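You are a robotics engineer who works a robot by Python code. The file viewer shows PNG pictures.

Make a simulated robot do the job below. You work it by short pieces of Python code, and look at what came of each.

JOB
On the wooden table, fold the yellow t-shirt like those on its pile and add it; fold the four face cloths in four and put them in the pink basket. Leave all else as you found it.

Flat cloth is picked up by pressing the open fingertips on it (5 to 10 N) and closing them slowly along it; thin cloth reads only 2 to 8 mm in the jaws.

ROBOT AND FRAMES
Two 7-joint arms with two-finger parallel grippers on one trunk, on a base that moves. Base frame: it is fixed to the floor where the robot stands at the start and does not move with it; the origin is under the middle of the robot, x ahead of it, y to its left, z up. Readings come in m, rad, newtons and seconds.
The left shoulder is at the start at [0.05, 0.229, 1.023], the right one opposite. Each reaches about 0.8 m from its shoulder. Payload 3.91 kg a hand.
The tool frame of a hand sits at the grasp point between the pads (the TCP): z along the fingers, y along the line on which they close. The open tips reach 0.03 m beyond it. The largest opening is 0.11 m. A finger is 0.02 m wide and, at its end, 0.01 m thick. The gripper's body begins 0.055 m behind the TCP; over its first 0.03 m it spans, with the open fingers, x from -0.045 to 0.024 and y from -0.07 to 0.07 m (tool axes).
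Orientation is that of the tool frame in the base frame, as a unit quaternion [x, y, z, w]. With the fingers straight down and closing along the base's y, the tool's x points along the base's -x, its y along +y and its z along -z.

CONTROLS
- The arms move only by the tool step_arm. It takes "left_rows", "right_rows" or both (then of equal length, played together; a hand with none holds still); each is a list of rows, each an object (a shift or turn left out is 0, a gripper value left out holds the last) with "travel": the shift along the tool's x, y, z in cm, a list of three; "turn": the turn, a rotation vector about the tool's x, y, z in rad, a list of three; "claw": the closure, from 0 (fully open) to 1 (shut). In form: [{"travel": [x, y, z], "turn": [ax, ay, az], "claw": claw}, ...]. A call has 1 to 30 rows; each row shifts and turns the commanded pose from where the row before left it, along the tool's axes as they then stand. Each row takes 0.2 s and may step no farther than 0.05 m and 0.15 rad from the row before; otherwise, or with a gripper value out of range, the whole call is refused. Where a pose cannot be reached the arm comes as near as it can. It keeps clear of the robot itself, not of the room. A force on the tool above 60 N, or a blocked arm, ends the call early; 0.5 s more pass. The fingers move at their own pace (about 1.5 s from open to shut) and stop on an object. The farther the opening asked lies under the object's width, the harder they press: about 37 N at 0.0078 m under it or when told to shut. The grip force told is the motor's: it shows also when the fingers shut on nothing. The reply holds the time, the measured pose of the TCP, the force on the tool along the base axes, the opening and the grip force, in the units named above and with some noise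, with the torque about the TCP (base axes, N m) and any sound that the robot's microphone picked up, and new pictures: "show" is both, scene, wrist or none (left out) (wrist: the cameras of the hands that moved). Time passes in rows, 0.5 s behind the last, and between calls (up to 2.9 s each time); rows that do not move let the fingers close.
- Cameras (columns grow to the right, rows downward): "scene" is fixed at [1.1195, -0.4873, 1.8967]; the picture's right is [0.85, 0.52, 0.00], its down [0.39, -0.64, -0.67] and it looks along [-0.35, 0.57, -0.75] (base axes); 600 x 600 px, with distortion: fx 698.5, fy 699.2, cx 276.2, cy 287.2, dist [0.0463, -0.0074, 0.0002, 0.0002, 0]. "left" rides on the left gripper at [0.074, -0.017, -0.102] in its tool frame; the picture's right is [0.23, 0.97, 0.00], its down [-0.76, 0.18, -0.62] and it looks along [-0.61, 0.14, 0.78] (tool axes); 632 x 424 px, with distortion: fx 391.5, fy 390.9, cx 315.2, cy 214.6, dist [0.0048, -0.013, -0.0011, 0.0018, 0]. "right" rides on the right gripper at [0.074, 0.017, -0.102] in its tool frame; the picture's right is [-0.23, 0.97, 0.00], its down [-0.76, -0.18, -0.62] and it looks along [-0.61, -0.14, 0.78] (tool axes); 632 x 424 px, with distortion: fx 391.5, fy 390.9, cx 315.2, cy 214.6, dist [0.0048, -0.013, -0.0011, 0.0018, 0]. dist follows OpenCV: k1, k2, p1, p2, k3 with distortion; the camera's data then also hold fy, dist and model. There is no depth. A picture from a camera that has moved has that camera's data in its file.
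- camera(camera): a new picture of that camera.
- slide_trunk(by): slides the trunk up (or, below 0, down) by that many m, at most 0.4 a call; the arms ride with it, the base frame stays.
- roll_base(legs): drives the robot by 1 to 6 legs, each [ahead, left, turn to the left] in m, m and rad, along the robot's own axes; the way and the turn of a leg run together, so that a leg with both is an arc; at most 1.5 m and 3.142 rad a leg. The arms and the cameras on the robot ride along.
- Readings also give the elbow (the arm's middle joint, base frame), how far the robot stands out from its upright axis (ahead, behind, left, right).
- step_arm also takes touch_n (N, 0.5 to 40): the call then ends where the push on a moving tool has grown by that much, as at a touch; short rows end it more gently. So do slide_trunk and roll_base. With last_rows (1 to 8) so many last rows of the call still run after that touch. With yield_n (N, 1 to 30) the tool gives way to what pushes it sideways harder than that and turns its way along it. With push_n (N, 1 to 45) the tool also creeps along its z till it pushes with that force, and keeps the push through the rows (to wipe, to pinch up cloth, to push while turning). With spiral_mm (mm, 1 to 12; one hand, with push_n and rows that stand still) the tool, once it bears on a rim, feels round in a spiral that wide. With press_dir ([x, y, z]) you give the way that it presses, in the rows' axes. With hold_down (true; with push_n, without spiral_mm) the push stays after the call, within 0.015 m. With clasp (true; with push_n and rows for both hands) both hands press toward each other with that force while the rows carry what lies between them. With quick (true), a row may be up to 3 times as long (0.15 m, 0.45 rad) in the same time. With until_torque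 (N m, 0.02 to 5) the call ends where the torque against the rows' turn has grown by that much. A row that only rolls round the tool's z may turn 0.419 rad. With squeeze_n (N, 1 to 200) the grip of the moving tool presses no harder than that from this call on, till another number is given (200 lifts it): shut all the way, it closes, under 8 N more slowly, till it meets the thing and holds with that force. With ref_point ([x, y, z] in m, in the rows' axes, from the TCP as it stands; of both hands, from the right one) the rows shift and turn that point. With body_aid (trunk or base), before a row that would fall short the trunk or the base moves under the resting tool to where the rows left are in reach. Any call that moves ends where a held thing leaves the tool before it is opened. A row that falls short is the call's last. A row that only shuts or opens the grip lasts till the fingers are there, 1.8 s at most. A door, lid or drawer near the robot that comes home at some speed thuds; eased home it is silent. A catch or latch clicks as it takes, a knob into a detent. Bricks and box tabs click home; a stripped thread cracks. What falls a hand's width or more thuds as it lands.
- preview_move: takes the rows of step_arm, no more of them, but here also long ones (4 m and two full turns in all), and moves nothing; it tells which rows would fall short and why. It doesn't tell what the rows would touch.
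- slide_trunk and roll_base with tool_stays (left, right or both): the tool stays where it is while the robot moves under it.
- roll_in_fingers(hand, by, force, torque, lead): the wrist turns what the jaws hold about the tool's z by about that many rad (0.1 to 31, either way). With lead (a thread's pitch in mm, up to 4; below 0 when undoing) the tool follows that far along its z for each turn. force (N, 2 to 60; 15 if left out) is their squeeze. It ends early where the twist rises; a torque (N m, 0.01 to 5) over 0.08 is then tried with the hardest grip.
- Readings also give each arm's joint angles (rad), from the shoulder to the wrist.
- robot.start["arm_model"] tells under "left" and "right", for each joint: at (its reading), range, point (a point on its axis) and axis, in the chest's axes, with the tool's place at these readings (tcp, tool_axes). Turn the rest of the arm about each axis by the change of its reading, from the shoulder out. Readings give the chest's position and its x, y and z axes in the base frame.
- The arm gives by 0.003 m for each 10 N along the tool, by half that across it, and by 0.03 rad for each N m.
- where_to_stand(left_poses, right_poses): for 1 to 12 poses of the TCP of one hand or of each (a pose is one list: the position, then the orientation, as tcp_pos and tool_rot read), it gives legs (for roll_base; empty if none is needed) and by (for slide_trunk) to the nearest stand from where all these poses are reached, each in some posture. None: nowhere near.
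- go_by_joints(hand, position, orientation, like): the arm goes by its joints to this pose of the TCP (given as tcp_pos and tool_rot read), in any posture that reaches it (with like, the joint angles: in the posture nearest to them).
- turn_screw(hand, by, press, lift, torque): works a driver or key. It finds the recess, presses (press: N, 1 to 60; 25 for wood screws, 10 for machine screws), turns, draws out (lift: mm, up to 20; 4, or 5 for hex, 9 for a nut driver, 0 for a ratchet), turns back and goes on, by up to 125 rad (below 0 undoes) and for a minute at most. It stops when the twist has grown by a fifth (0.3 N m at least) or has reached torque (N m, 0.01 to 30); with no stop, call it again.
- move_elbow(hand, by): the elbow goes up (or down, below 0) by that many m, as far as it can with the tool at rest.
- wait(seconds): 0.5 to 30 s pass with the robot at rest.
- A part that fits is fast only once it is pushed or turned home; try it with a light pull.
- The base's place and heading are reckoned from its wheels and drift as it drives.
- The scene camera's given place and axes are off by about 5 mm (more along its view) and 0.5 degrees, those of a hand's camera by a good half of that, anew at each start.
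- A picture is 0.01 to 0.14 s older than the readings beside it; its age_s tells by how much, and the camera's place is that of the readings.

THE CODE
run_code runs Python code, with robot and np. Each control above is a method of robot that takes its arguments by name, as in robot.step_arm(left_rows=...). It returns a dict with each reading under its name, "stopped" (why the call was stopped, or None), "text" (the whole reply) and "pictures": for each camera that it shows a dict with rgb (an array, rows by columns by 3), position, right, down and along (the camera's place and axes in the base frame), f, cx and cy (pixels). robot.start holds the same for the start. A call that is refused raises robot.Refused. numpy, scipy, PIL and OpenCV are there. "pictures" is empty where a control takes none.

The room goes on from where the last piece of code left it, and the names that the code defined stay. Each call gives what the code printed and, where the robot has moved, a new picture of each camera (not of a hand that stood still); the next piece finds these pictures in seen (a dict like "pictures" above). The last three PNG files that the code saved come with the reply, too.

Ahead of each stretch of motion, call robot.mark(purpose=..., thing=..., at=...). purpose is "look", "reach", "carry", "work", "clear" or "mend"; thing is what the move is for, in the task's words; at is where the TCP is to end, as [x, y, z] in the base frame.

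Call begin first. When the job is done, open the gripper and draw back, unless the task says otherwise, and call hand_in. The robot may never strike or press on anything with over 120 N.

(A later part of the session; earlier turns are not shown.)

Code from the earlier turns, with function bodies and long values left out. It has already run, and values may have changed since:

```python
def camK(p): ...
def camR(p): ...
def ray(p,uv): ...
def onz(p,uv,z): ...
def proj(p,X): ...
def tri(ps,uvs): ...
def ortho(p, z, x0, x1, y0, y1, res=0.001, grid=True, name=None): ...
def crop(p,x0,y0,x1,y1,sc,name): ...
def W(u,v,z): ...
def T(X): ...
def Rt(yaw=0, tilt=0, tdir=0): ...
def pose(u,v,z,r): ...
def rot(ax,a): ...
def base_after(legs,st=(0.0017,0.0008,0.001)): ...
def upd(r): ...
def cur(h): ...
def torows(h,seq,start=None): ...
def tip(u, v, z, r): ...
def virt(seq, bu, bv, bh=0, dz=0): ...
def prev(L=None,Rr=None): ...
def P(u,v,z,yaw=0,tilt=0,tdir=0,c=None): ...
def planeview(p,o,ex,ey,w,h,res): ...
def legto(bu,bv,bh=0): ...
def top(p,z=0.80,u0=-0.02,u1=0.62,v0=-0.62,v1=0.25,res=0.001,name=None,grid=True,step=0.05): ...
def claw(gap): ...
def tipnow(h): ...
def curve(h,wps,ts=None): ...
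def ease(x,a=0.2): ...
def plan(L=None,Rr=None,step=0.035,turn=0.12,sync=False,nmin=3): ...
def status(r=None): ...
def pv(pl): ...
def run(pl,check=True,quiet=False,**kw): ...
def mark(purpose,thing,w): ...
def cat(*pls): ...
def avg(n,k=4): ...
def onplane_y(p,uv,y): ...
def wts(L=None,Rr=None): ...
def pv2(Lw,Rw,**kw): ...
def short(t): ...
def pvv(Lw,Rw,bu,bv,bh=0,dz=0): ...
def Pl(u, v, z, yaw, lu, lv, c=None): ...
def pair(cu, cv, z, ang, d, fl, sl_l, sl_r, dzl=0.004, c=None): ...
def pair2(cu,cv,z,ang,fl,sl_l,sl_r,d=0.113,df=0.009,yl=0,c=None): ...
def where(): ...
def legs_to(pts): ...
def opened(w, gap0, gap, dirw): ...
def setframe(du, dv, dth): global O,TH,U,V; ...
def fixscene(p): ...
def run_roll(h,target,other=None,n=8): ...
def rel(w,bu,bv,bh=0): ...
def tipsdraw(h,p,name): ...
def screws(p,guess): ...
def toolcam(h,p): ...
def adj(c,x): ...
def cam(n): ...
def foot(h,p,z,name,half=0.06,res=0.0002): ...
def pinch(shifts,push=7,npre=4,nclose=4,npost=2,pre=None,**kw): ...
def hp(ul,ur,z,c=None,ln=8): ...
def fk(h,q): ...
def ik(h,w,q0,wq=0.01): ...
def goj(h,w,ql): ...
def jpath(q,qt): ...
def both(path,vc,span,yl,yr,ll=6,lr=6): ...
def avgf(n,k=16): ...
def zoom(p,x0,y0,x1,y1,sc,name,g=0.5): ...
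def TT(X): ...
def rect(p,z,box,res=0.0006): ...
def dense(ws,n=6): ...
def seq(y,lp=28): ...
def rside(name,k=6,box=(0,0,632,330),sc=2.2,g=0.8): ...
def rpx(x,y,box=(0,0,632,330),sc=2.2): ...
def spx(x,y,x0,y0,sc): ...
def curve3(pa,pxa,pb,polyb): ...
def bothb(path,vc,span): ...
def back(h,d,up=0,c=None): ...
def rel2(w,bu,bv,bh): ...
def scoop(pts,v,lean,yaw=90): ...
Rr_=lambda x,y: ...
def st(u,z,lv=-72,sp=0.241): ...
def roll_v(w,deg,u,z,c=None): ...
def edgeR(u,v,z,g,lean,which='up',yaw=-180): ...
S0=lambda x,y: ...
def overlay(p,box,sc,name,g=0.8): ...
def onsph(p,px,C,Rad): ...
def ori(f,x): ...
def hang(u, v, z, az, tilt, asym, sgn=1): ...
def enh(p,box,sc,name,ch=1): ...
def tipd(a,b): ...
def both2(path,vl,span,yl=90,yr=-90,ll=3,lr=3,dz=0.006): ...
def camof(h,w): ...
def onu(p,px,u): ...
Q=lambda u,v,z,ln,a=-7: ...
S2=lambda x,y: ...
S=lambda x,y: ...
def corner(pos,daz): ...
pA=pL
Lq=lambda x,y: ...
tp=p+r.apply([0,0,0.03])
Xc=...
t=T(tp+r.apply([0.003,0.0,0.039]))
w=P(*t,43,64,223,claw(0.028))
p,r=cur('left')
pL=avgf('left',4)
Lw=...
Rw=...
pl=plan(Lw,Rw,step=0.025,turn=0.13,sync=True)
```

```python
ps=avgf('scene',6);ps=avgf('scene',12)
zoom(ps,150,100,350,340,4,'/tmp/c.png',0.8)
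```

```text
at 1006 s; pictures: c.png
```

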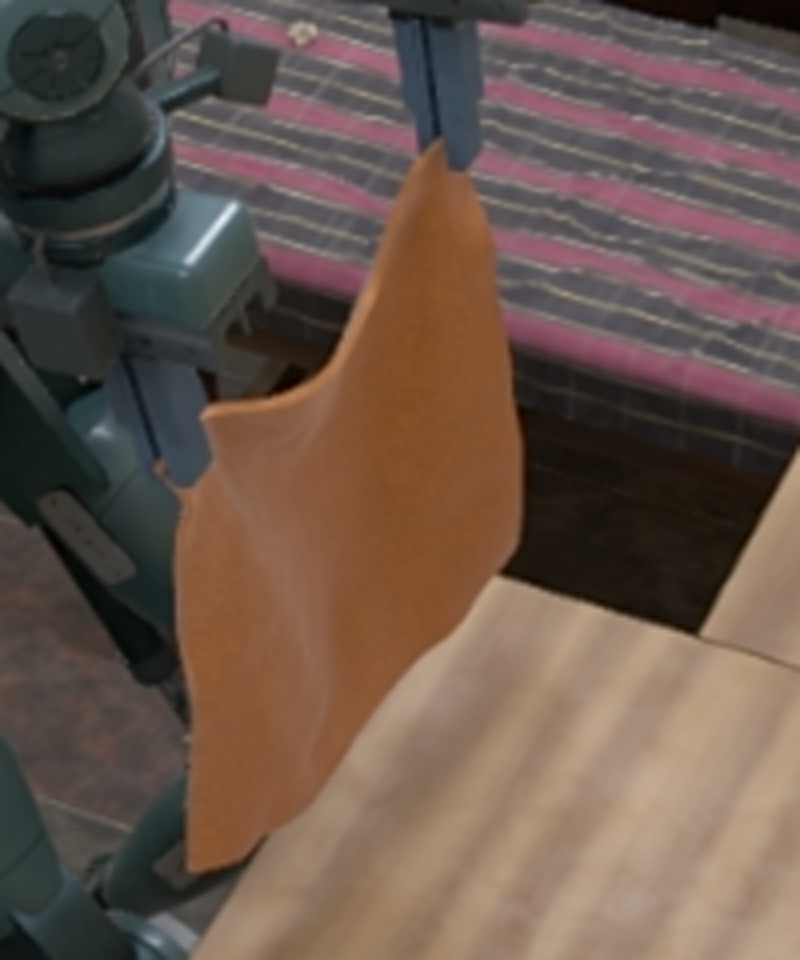

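```python
La,Ra=both2([(-0.03,1.08,10),(-0.038,0.995,8),(0.03,0.948,6),(0.15,0.922,6),(0.258,0.918,8)],-0.048,0.243,dz=0.002)
pl=plan(La,Ra,step=0.028,sync=True);print(len(pl['left']),pv(pl))
mark('work','orange face cloth',La[-1])
run(pl)
ps=avgf('scene',12);pr_=avgf('right',6);pL=avgf('left',6)
zoom(ps,190,180,410,400,4.2,'/tmp/c.png',0.8)
```

```text
25 every row is in reach
left tip [ 0.2571 -0.0471  0.92  ] F [-0.4, -1.0, 0.0] gap 0.0026 grip 37.4 q [1.89, -0.11, -2.1, 0.81, -1.02, 1.28, -0.72] elb [0.01 0.17 1.17]
right tip [ 0.2575 -0.2921  0.9183] F [0.0, 0.0, 0.4] gap 0.0026 grip 36.0 q [1.74, 0.66, -1.73, 1.13, -1.43, 1.44, -1.16] elb [-0.06 -0.4   1.13]
t 1011.4 stopped: None
  > left joints allow a turn about the tool's z of: [2.269, -3.84]
  > right joints allow a turn about the tool's z of: [4.189, -1.745]
  > stops so far: 1
at 1012 s; pictures: scene, right, left, c.png
```

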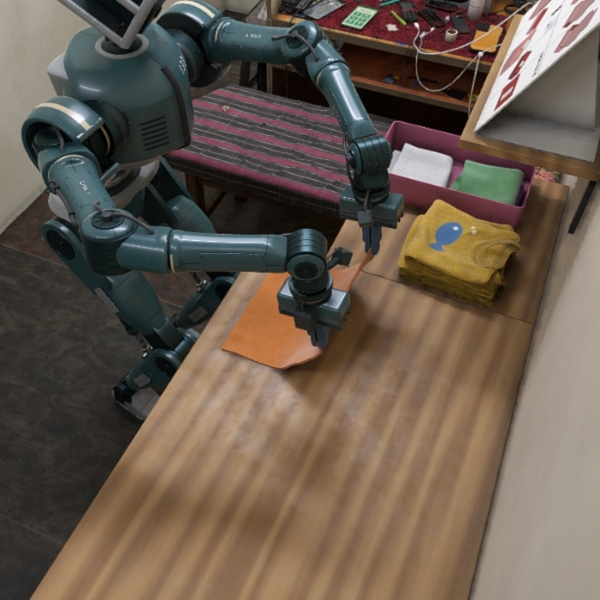

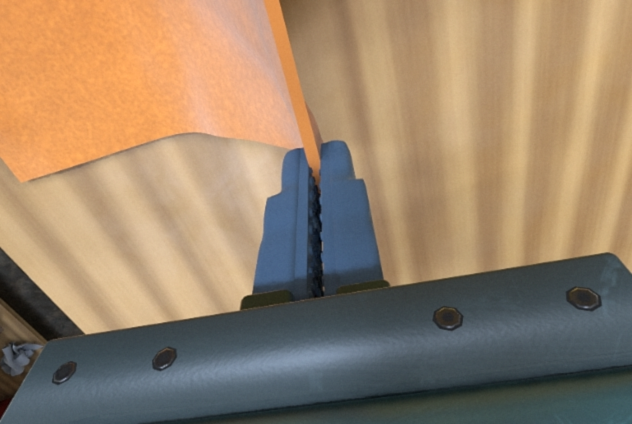

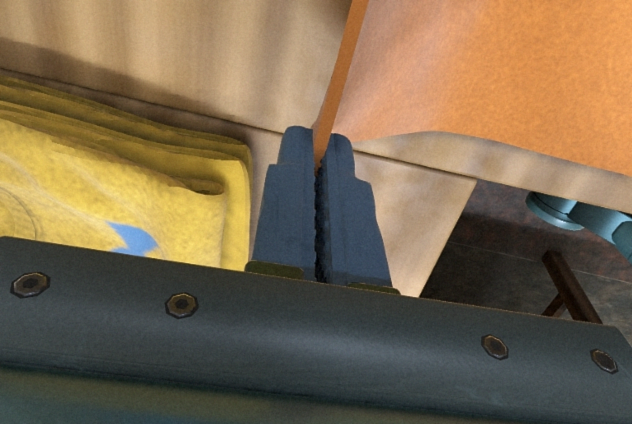

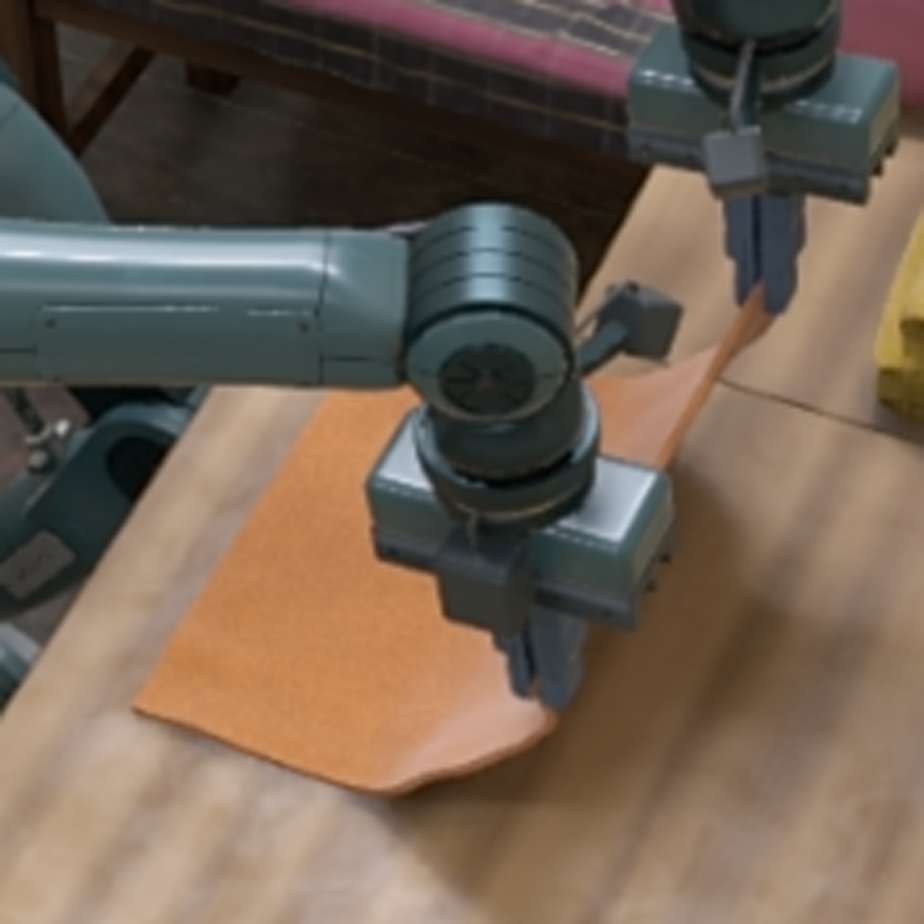

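```python
La,Ra=both2([(0.228,0.911,8),(0.165,0.874,14),(0.105,0.842,22)],-0.046,0.243,dz=0.002)
pl=plan(La,Ra,step=0.02,sync=True);print(len(pl['left']),pv(pl))
mark('work','orange face cloth',La[-1])
run(pl)
ps=avgf('scene',12);pr_=avgf('right',8);pL=avgf('left',8)
zoom(ps,190,180,410,400,4.2,'/tmp/c.png',0.8)
```

```text
12 every row is in reach
left tip [ 0.1049 -0.0462  0.8441] F [-0.2, -0.3, 0.2] gap 0.0026 grip 36.7 q [2.13, -0.07, -2.26, 1.8, -1.54, 0.83, 0.28] elb [-0.01  0.19  1.24]
right tip [ 0.1057 -0.2886  0.8414] F [0.2, -0.7, 0.4] gap 0.0026 grip 36.2 q [1.69, 1.21, -1.86, 2.11, -1.9, 1.12, -0.63] elb [-0.19 -0.51  1.1 ]
t 1014.3 stopped: None
  > left joints allow a turn about the tool's z of: [3.142, -2.793]
  > right joints allow a turn about the tool's z of: [3.665, -2.443]
  > stops so far: 1
at 1014 s; pictures: scene, right, left, c.png
```

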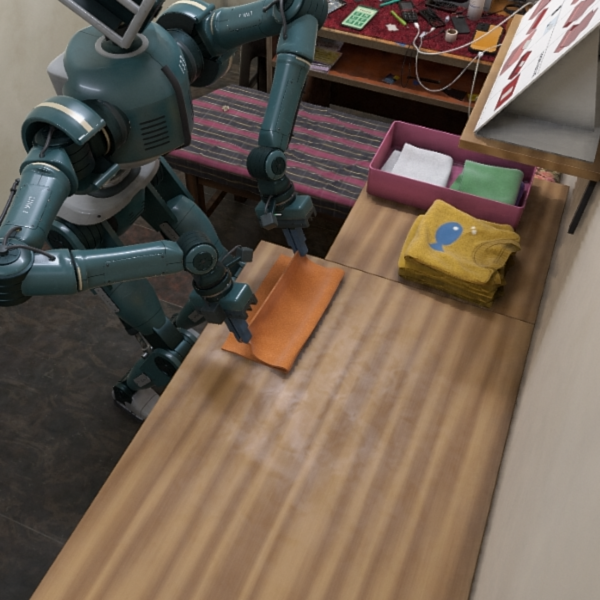

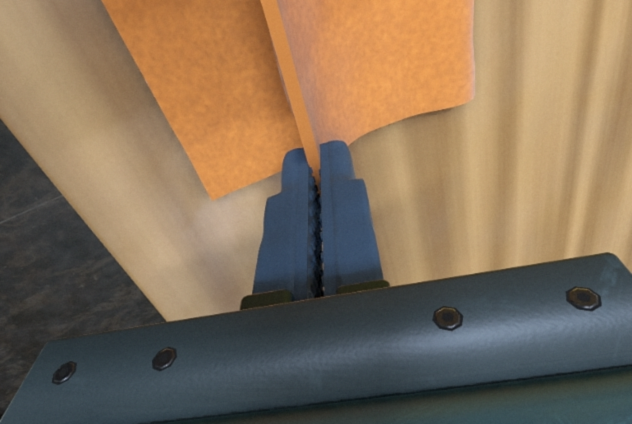

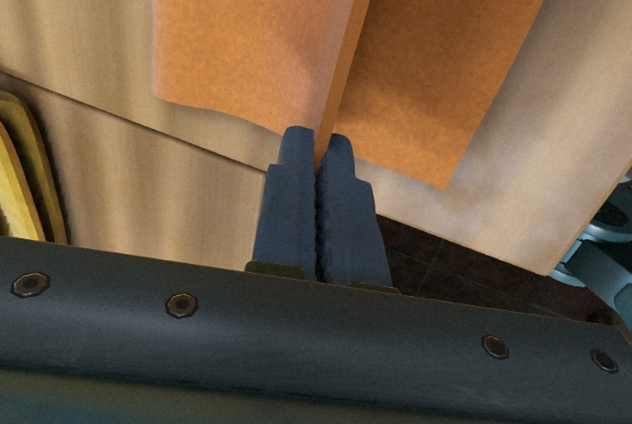

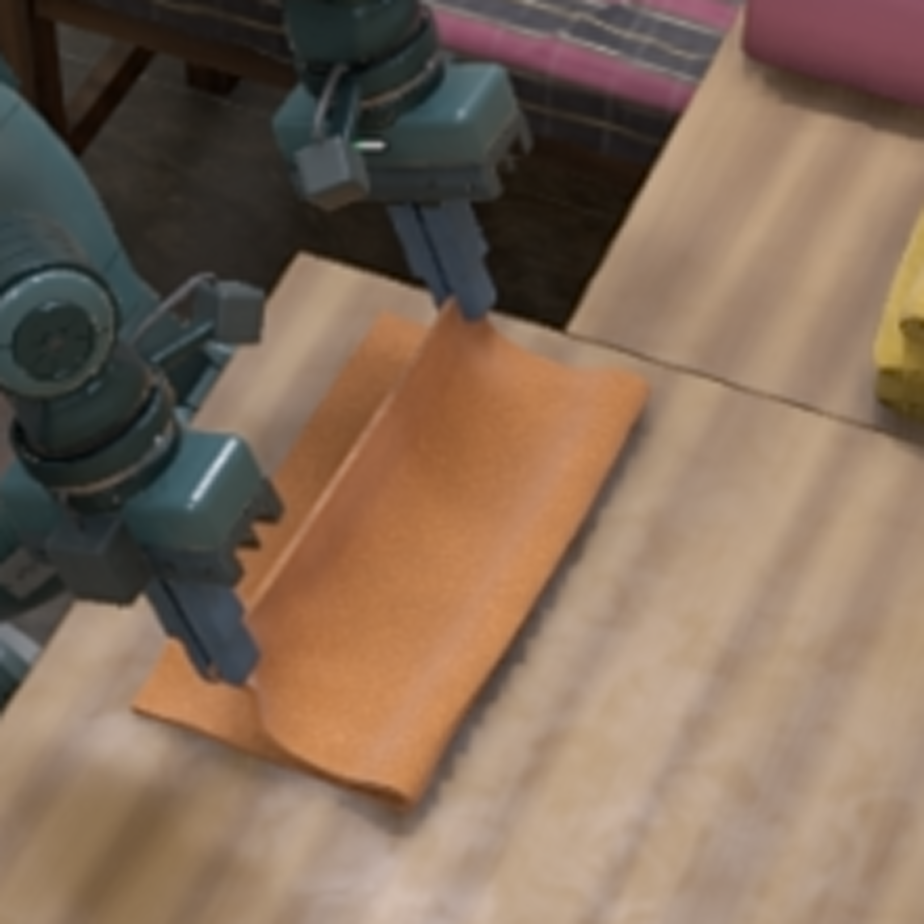

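```python
cR=TT(onz(pr_,np.array([211.,199]),0.805)[0]);cL=TT(onz(pL,np.array([444.,191]),0.805)[0]);print(cL,cR)
ul,ur=cL[0]+0.013,cR[0]+0.019;vl_,vr_=cL[1]-0.012,cR[1]+0.011
if vl_-vr_>0.243: m=(vl_+vr_)/2;vl_,vr_=m+0.1215,m-0.1215
print(ul,ur,vl_,vr_)
La=[Pl(ul+0.016,vl_,0.830,90,29,-3),Pl(ul,vl_,0.820,90,34,-3)]
Ra=[Pl(ur+0.013,vr_,0.829,-90,29,3),Pl(ur,vr_,0.820,-90,34,3)]
pl=plan(La,Ra,step=0.012,turn=0.1,sync=True)
for h in pl:
    p,r,_=pl[h][-1];pl[h]+=[(p+[0,0,0.001],r,claw(0.012)),(p+[0,0,0.002],r,claw(0.018)),(p+[0,0,0.002],r,claw(0.018))]
    pl[h]+=[(p-r.apply([0,0,d])+np.array([0,0,0.002+d*0.15]),r,claw(0.018)) for d in(0.008,0.02,0.032,0.042)]
print(len(pl['left']),pv(pl))
mark('work','orange face cloth',La[-1])
run(pl)
pr_=avgf('right',8);ps=avgf('scene',12);pL=avgf('left',8)
zoom(ps,190,180,410,400,4.2,'/tmp/c.png',0.8)
```

```text
[ 0.0502 -0.0327  0.805 ] [ 0.0552 -0.2998  0.805 ]
0.0632 0.0742 -0.04525000000000001 -0.28825
13 every row is in reach
left tip [ 0.04   -0.0428  0.8629] F [-0.3, 0.0, 0.2] gap 0.0182 grip 0.0 q [2.16, -0.1, -2.12, 2.11, -1.91, 1.09, 0.78] elb [-0.02  0.18  1.25]
right tip [ 0.0498 -0.2908  0.8622] F [0.2, -1.3, 0.3] gap 0.0179 grip 0.0 q [1.65, 1.48, -1.84, 2.45, -2.22, 1.08, -0.49] elb [-0.27 -0.53  1.09]
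t 1017.4 stopped: None
  > left joints allow a turn about the tool's z of: [2.967, -2.793]
  > right joints allow a turn about the tool's z of: [3.491, -2.443]
  > stops so far: 1
at 1017 s; pictures: scene, right, left, c.png
```

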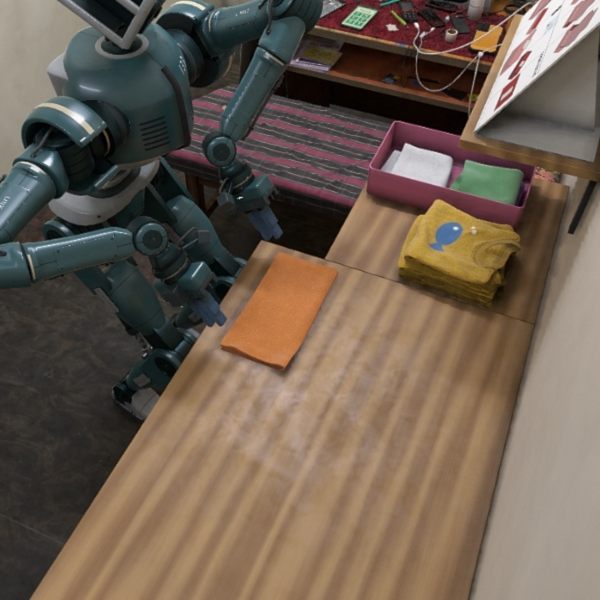

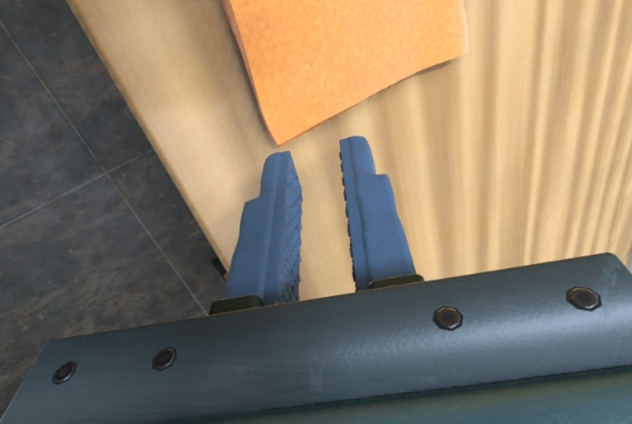

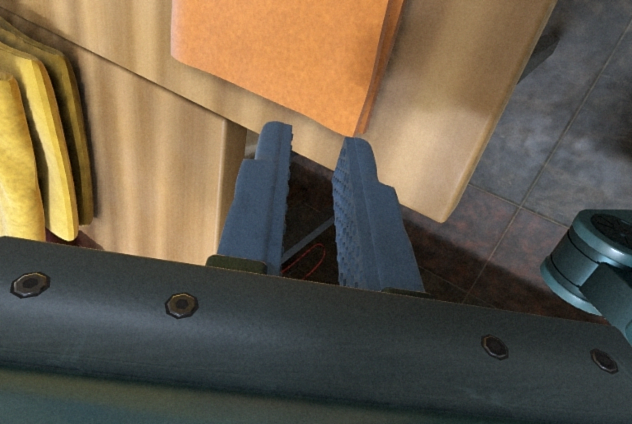

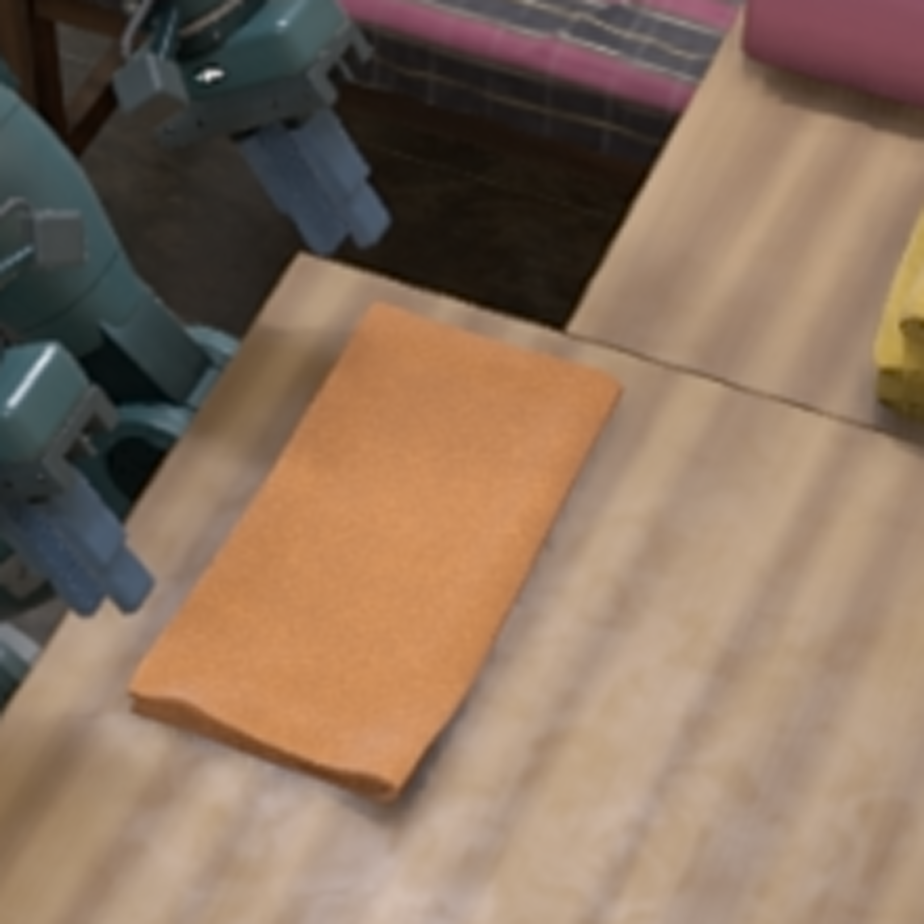

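```python
Lw=[Pl(0.068,-0.092,0.895,50,18,0,claw(0.04)),P(0.107,-0.163,0.875,0,0,0,claw(0.05))]
Rw=[Pl(0.07,-0.36,0.925,-90,18,0,claw(0.06)),Pl(0.10,-0.43,1.0,-90,4,0,0.0)]
pl=plan(Lw,Rw);print(len(pl['left']),pv(pl))
mark('reach','orange face cloth',Lw[-1])
run(pl)
pL=avgf('left',8)
top(pL,z=0.811,u0=0.0,u1=0.24,v0=-0.34,v1=0.02,res=0.0004,name='/tmp/a.png',step=0.02)
```

```text
18 every row is in reach
left tip [ 0.1074 -0.1632  0.8751] F [-0.2, -0.3, 0.1] gap 0.0491 grip 0.0 q [1.77, -0.3, -1.85, 0.98, -1.22, 1.4, -1.86] elb [0.   0.11 1.14]
right tip [ 0.1001 -0.4309  0.9995] F [0.1, -0.7, 0.3] gap 0.1096 grip 0.1 q [1.96, 1.21, -1.66, 1.57, -1.45, 1.77, -1.25] elb [-0.2  -0.51  1.13]
t 1021.4 stopped: None
  > left joints allow a turn about the tool's z of: [1.047, -4.887]
  > right joints allow a turn about the tool's z of: [4.189, -1.745]
  > stops so far: 1
at 1021 s; pictures: scene, right, left, a.png
```

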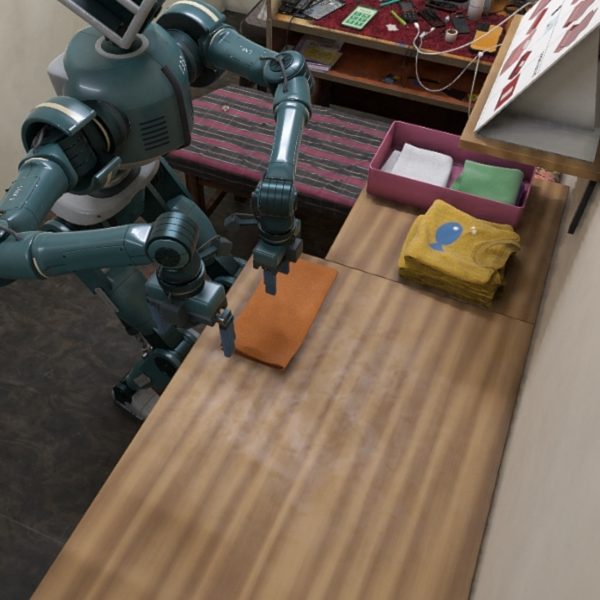

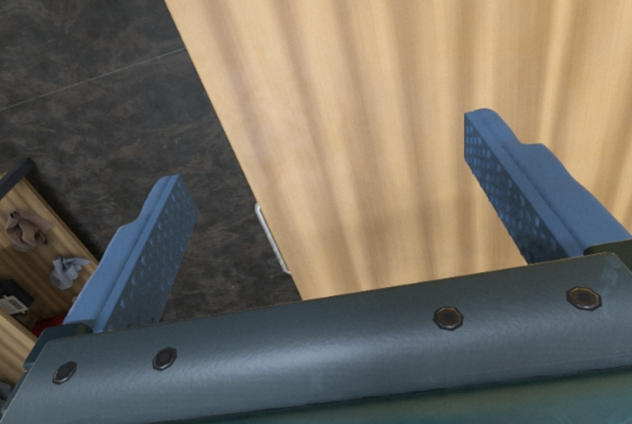

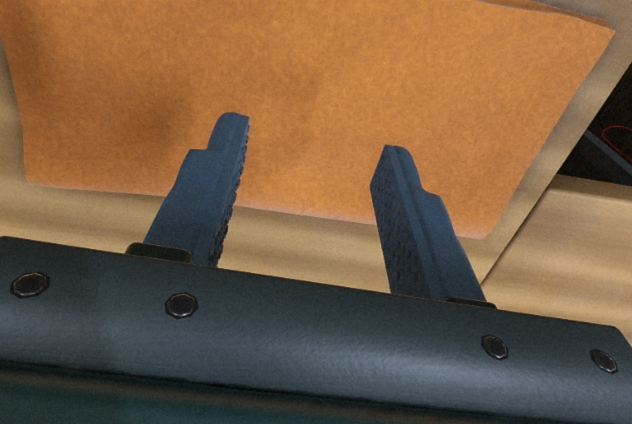

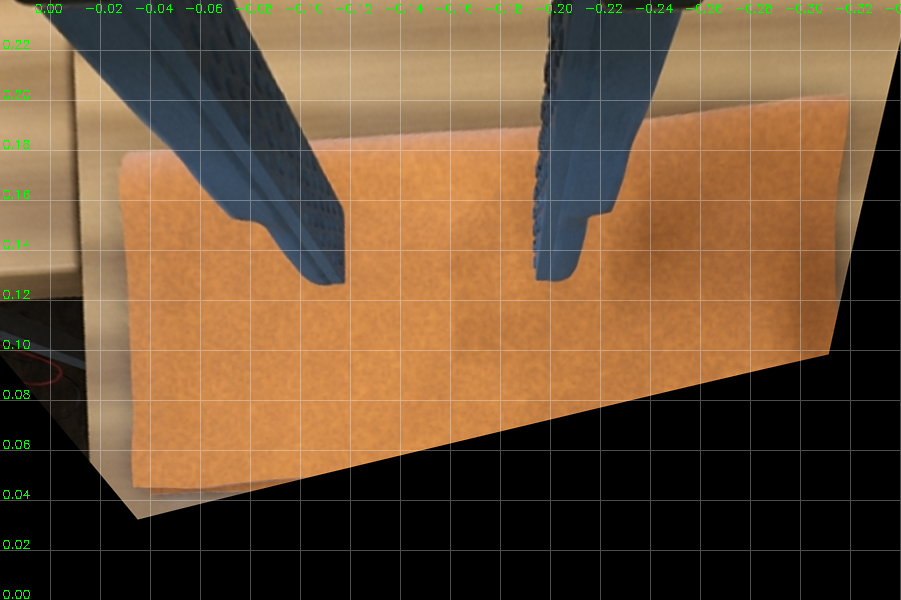

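```python
Lw=[P(0.110,-0.167,0.84,3,0,0,claw(0.05)),P(0.110,-0.168,0.819,3)]
mark('work','orange face cloth',Lw[-1])
run(plan(Lw,None,step=0.02),quiet=True)
pinch({'left':(0,0)},push=8,npre=4,nclose=7,npost=3,squeeze_n=25)
```

```text
left tip [ 0.1104 -0.168   0.8102] F [0.2, -0.6, 8.8] gap 0.007 grip 20.8 q [1.64, -0.34, -1.93, 0.92, -1.28, 1.31, -1.83] elb [0.  0.1 1.1]
right tip [ 0.0997 -0.4305  0.9998] F [0.0, -0.8, 0.3] gap 0.1096 grip 0.0 q [1.96, 1.21, -1.66, 1.58, -1.45, 1.77, -1.25] elb [-0.2  -0.51  1.13]
t 1026.2 stopped: None
  > left joints allow a turn about the tool's z of: [1.047, -4.887]
  > stops so far: 1
at 1026 s; pictures: scene, left
```

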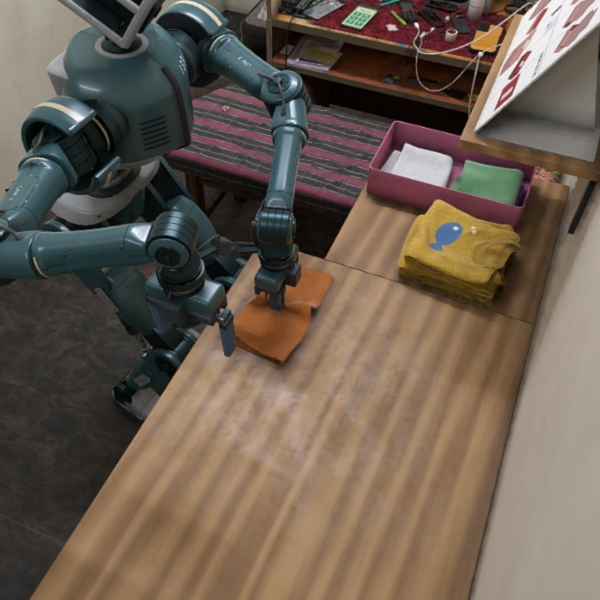

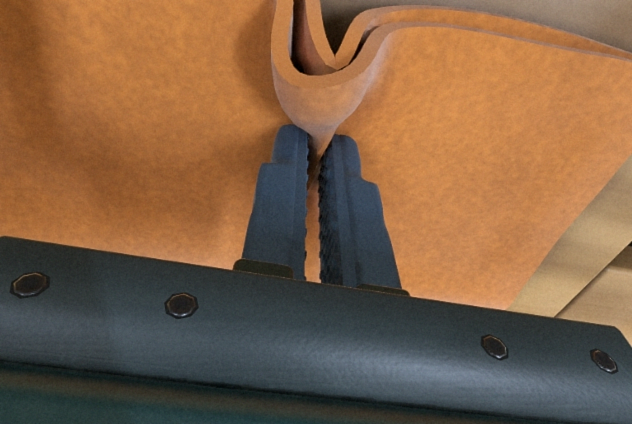

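```python
status()
```

```text
left tip [ 0.1104 -0.168   0.8102] F [0.2, -0.6, 8.8] gap 0.007 grip 20.8 q [1.64, -0.34, -1.93, 0.92, -1.28, 1.31, -1.83] elb [0.  0.1 1.1]
right tip [ 0.0997 -0.4305  0.9998] F [0.0, -0.8, 0.3] gap 0.1096 grip 0.0 q [1.96, 1.21, -1.66, 1.58, -1.45, 1.77, -1.25] elb [-0.2  -0.51  1.13]
at 1026 s; pictures: none, as the robot has not moved
```

```python
w=[P(0.108,-0.162,0.88,4),P(0.104,-0.135,0.965,20)]
mark('work','orange face cloth',w[-1])
r=run(plan(w,step=0.022))
s=avgf('scene',8);zoom(s,200,130,380,340,4,'a.png',0.8)
l=avgf('left',6);zoom(l,0,0,632,424,1.5,'b.png',0.8)
```

```text
left tip [ 0.1045 -0.1349  0.9617] F [0.1, -0.4, -0.5] gap 0.0058 grip 20.5 q [1.92, -0.2, -1.76, 1.07, -1.14, 1.53, -1.52] elb [0.   0.14 1.19]
right tip [ 0.1001 -0.4306  0.9995] F [0.1, -0.7, 0.3] gap 0.1096 grip 0.0 q [1.96, 1.21, -1.66, 1.58, -1.45, 1.77, -1.25] elb [-0.2  -0.51  1.13]
t 1028.6 stopped: None
  > left joints allow a turn about the tool's z of: [1.396, -3.84]
  > stops so far: 1
at 1030 s; pictures: scene, left, a.png, b.png
```

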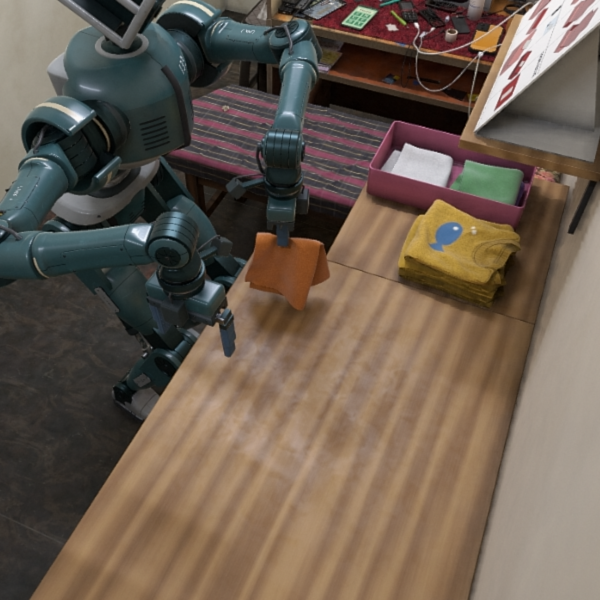

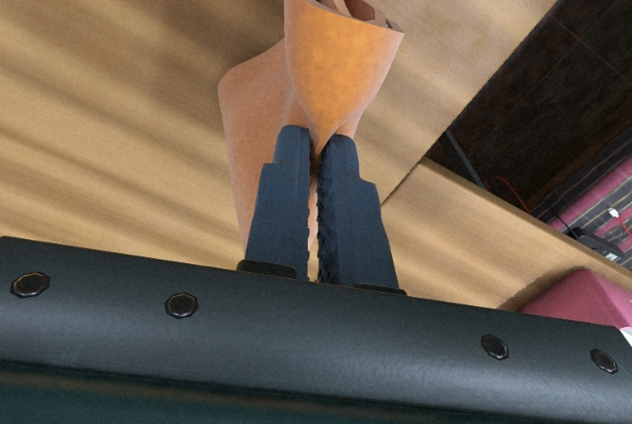

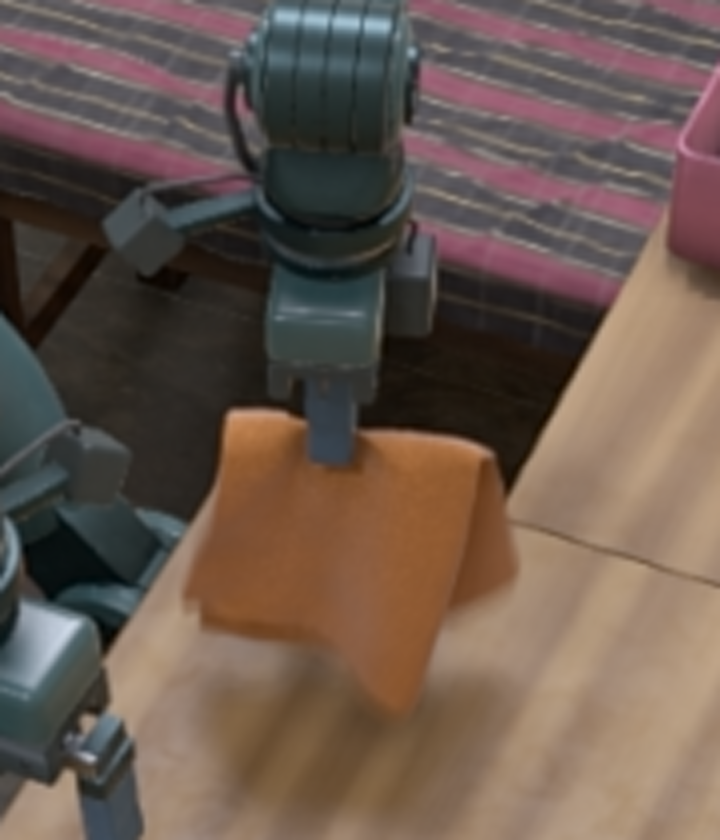

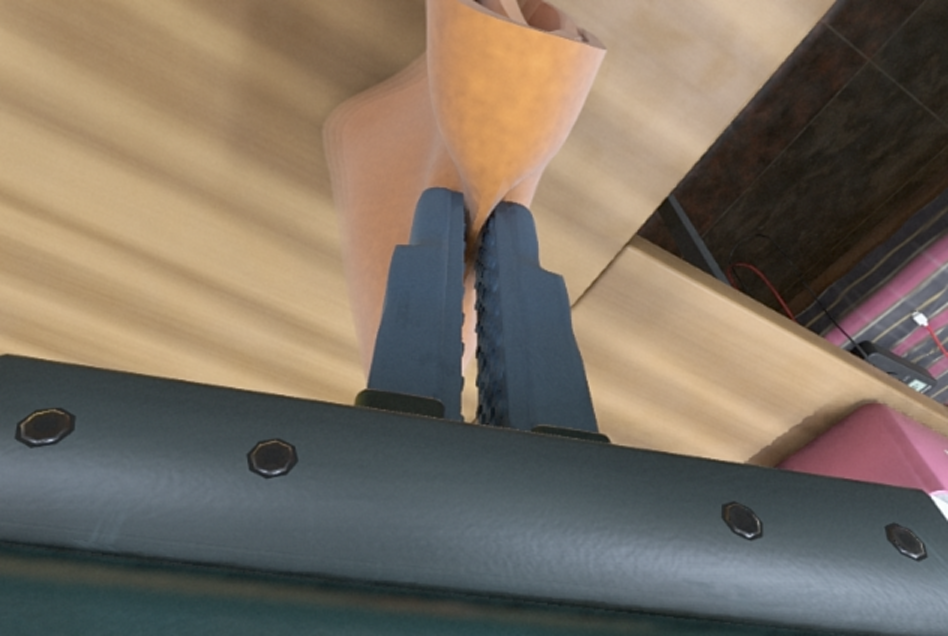

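```python
s=avgf('scene',16);zoom(s,230,215,345,325,8,'a.png',0.7)
l=avgf('left',12);zoom(l,200,0,440,200,4,'b.png',0.9)
```

```text
at 1033 s; pictures: a.png, b.png
```

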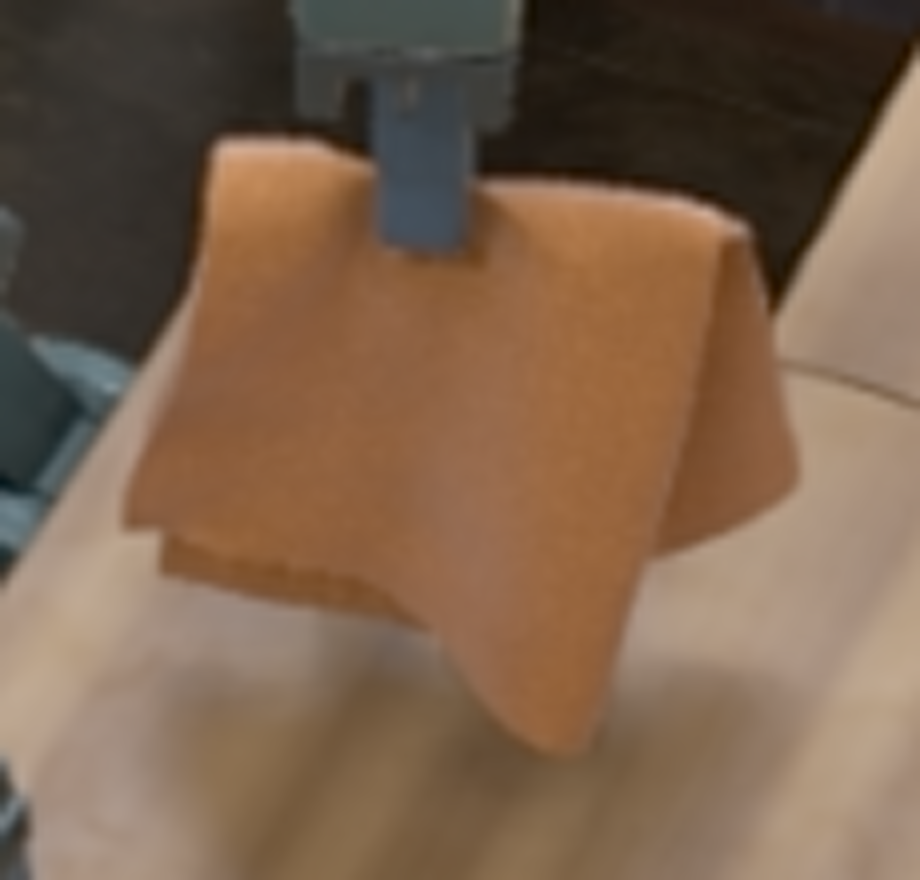

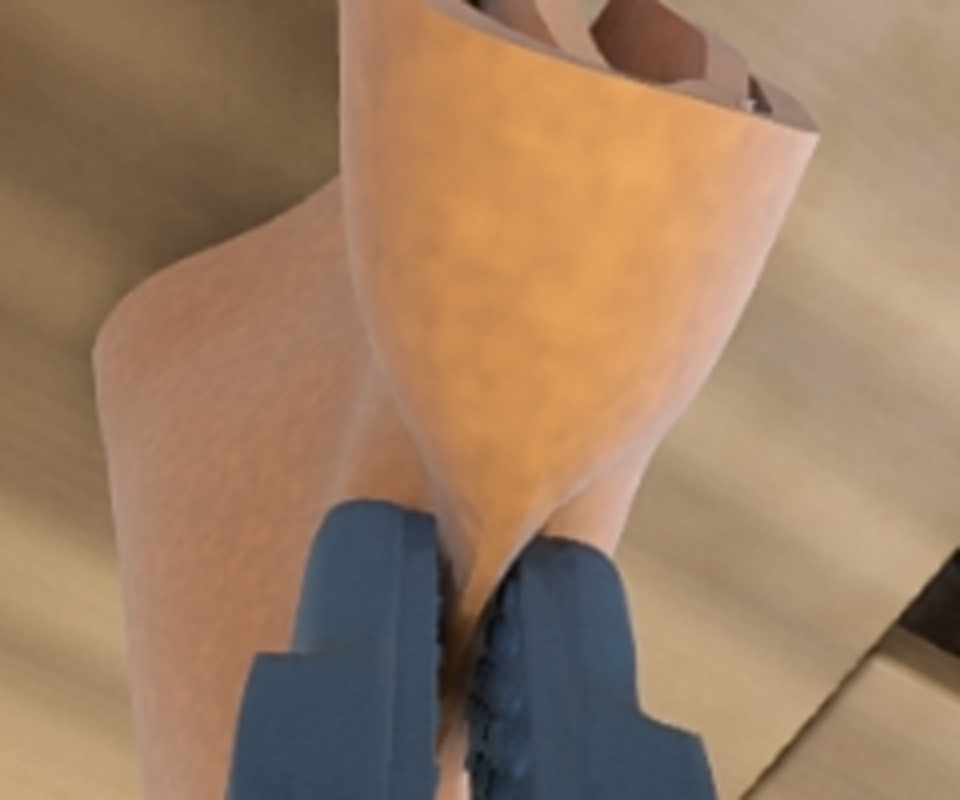

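```python
w=[P(0.092,0,0.975,62,3),P(0.084,0.103,0.945,90,6)]
mark('work','orange face cloth',w[-1])
r=run(plan(w,step=0.025))
s=avgf('scene',12);zoom(s,275,130,375,260,7,'a.png',0.7)
```

```text
left tip [0.0842 0.1028 0.9446] F [-0.1, -0.3, -0.2] gap 0.0051 grip 21.5 q [2.19, 0.55, -2.04, 1.96, -1.22, 1.25, -0.26] elb [-0.04  0.38  1.24]
right tip [ 0.1001 -0.4307  0.9997] F [0.2, -0.7, 0.2] gap 0.1096 grip 0.0 q [1.96, 1.21, -1.66, 1.58, -1.45, 1.77, -1.25] elb [-0.2  -0.51  1.13]
t 1036.1 stopped: None
  > left joints allow a turn about the tool's z of: [2.793, -3.491]
  > stops so far: 1
at 1037 s; pictures: scene, left, a.png
```

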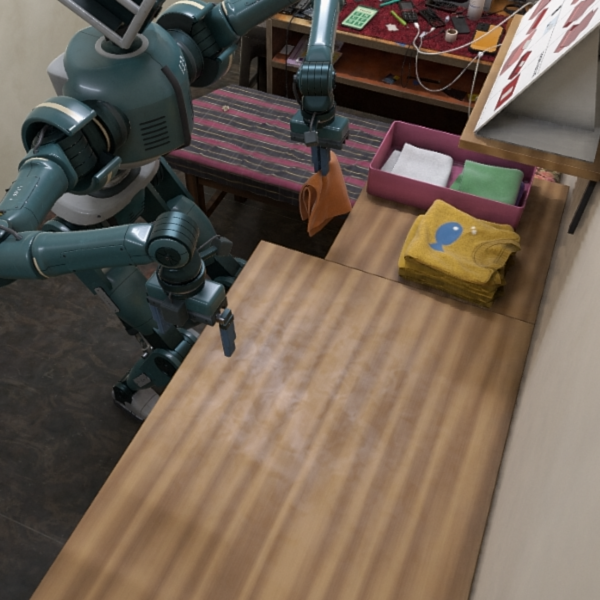

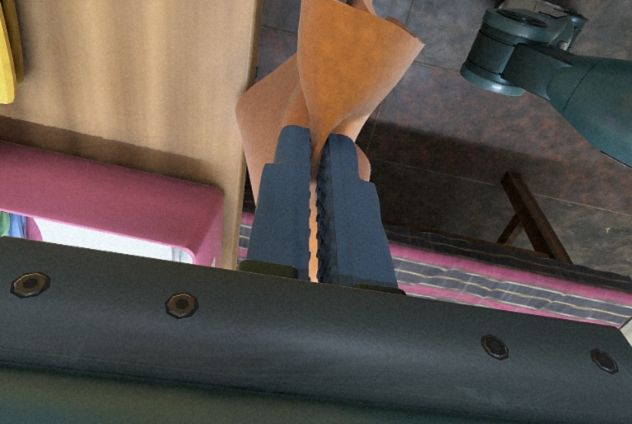

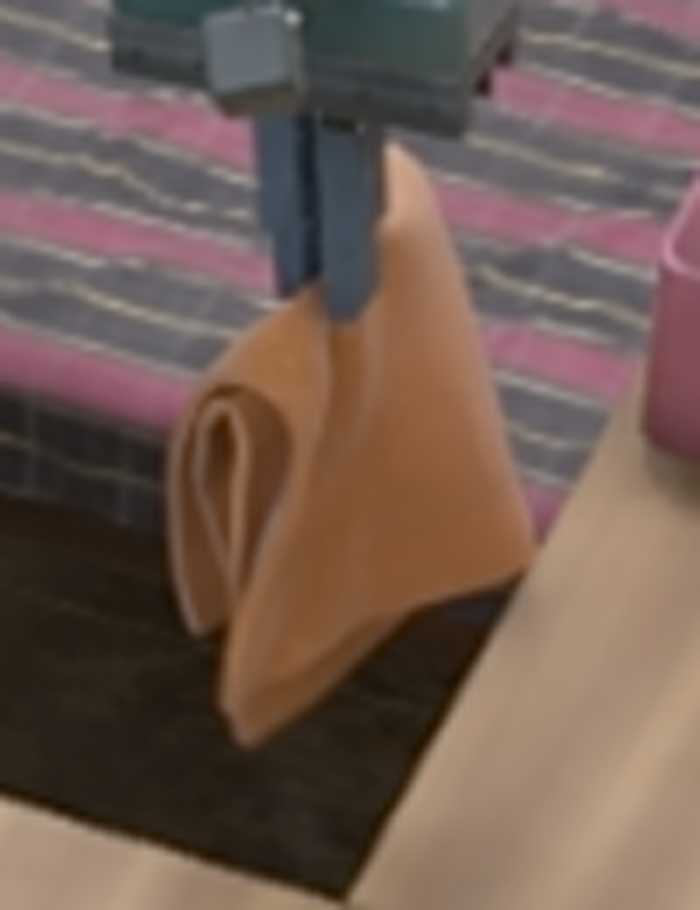

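```python
l=avgf('left',6)
for a,b in (((350.7,210.3),(236,104)),):
    try: print(tri(s,a,l,b))
    except Exception as e: print(e)
```

```text
tri() takes 2 positional arguments but 4 were given
at 1037 s; pictures: none, as the robot has not moved
```

```python
X,e=tri([s,l],[np.array((350.7,210.3)),np.array((236.,104.))]);print(T(X),e)
for px in ((250,30),(243,150),(240,220)):
    print('edge',T(onz(l,px,0.802)[0]))
```

```text
[0.14862237 0.15877873 0.80843001] [array([-1.7,  1. ]), array([-5.4,  3.2])]
edge [0.14300211 0.10433055 0.802     ]
edge [0.13633597 0.1952513  0.802     ]
edge [0.13001356 0.26849142 0.802     ]
at 1037 s; pictures: none, as the robot has not moved
```

```python
w=[P(0.067,0.104,0.937,90,2),P(0.064,0.105,0.908,90,1),P(0.082,0.107,0.881,90,2),P(0.12,0.108,0.86,90,2),P(0.174,0.108,0.843,90,0),P(0.226,0.108,0.831,90,-3)]
mark('work','orange face cloth',w[-1])
r=run(plan(w,step=0.018))
s=avgf('scene',12);zoom(s,295,150,415,280,7,'a.png',0.7)
l=avgf('left',6);zoom(l,100,0,632,300,1.8,'b.png',0.8)
```

```text
left tip [0.2257 0.107  0.832 ] F [-0.5, -0.5, 0.3] gap 0.0051 grip 21.7 q [1.77, 0.3, -2.08, 1.16, -1.17, 1.29, -0.78] elb [0.02 0.3  1.14]
right tip [ 0.1001 -0.4307  0.9998] F [0.3, -0.7, 0.4] gap 0.1096 grip 0.1 q [1.96, 1.21, -1.66, 1.57, -1.45, 1.77, -1.25] elb [-0.2  -0.51  1.13]
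t 1040.9 stopped: None
  > left joints allow a turn about the tool's z of: [2.269, -3.84]
  > stops so far: 1
at 1041 s; pictures: scene, left, a.png, b.png
```

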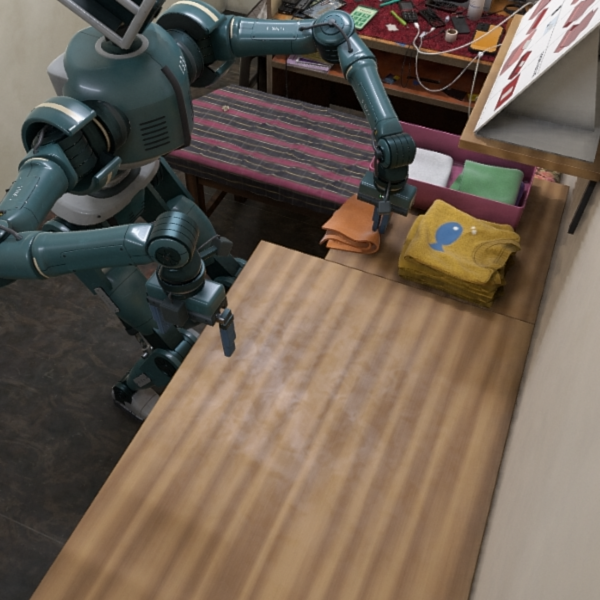

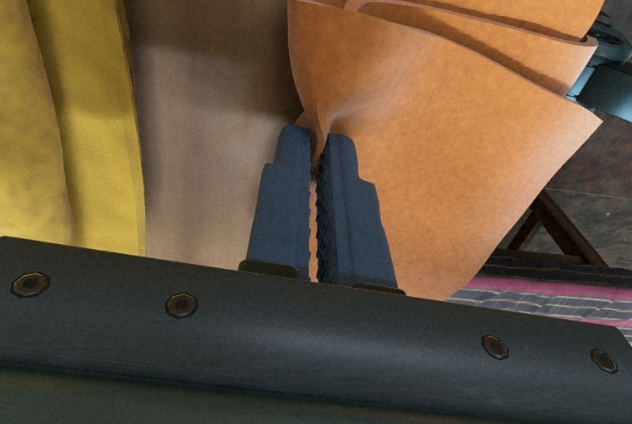

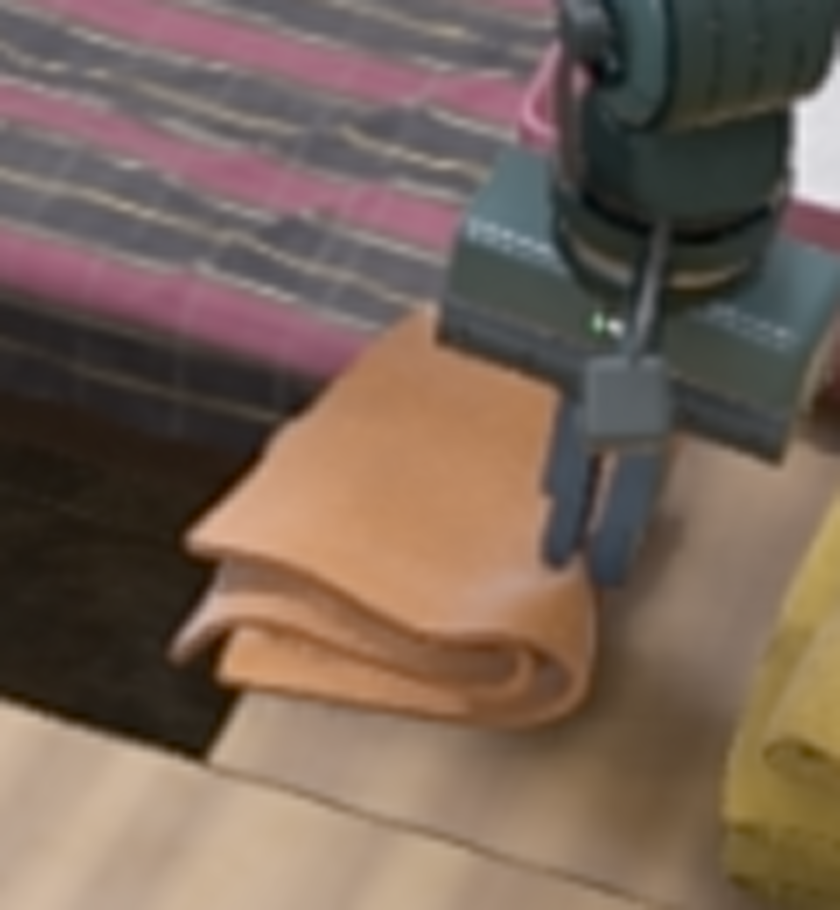

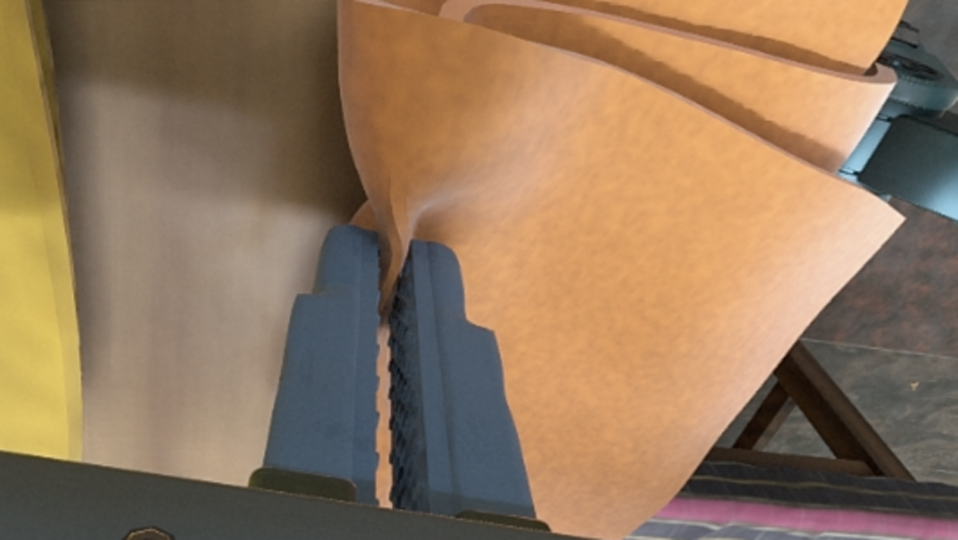

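```python
s=avgf('scene',24);l=avgf('left',12)
zoom(s,310,190,390,262,12,'a.png',0.7)
zoom(l,400,0,632,160,4,'b.png',0.8)
for nm,a,b in (('top',(321.9,227.1),(603,121)),('l2',(319.6,244),(598,41))):
    X,e=tri([s,l],[np.array(a,float),np.array(b,float)]);print(nm,T(X).round(3),e)
for a in ((326.4,246.9),(329.5,248.5),(325,259),(362,253.5),(380,242)):
    print(a,T(onz(s,a,0.806)[0]).round(3))
print(T(onz(s,(355.5,194),0.82)[0]).round(3))
```

```text
top [0.113 0.074 0.82 ] [array([-0.2, -0.8]), array([-2.5, -3.8])]
l2 [0.117 0.05  0.793] [array([-0.8, -1.5]), array([-6.4, -6.6])]
(326.4, 246.9) [0.142 0.032 0.806]
(329.5, 248.5) [0.15  0.03  0.806]
(325, 259) [ 0.152 -0.004  0.806]
(362, 253.5) [0.22  0.044 0.806]
(380, 242) [0.245 0.094 0.806]
[0.146 0.209 0.82 ]
at 1041 s; pictures: a.png, b.png
```

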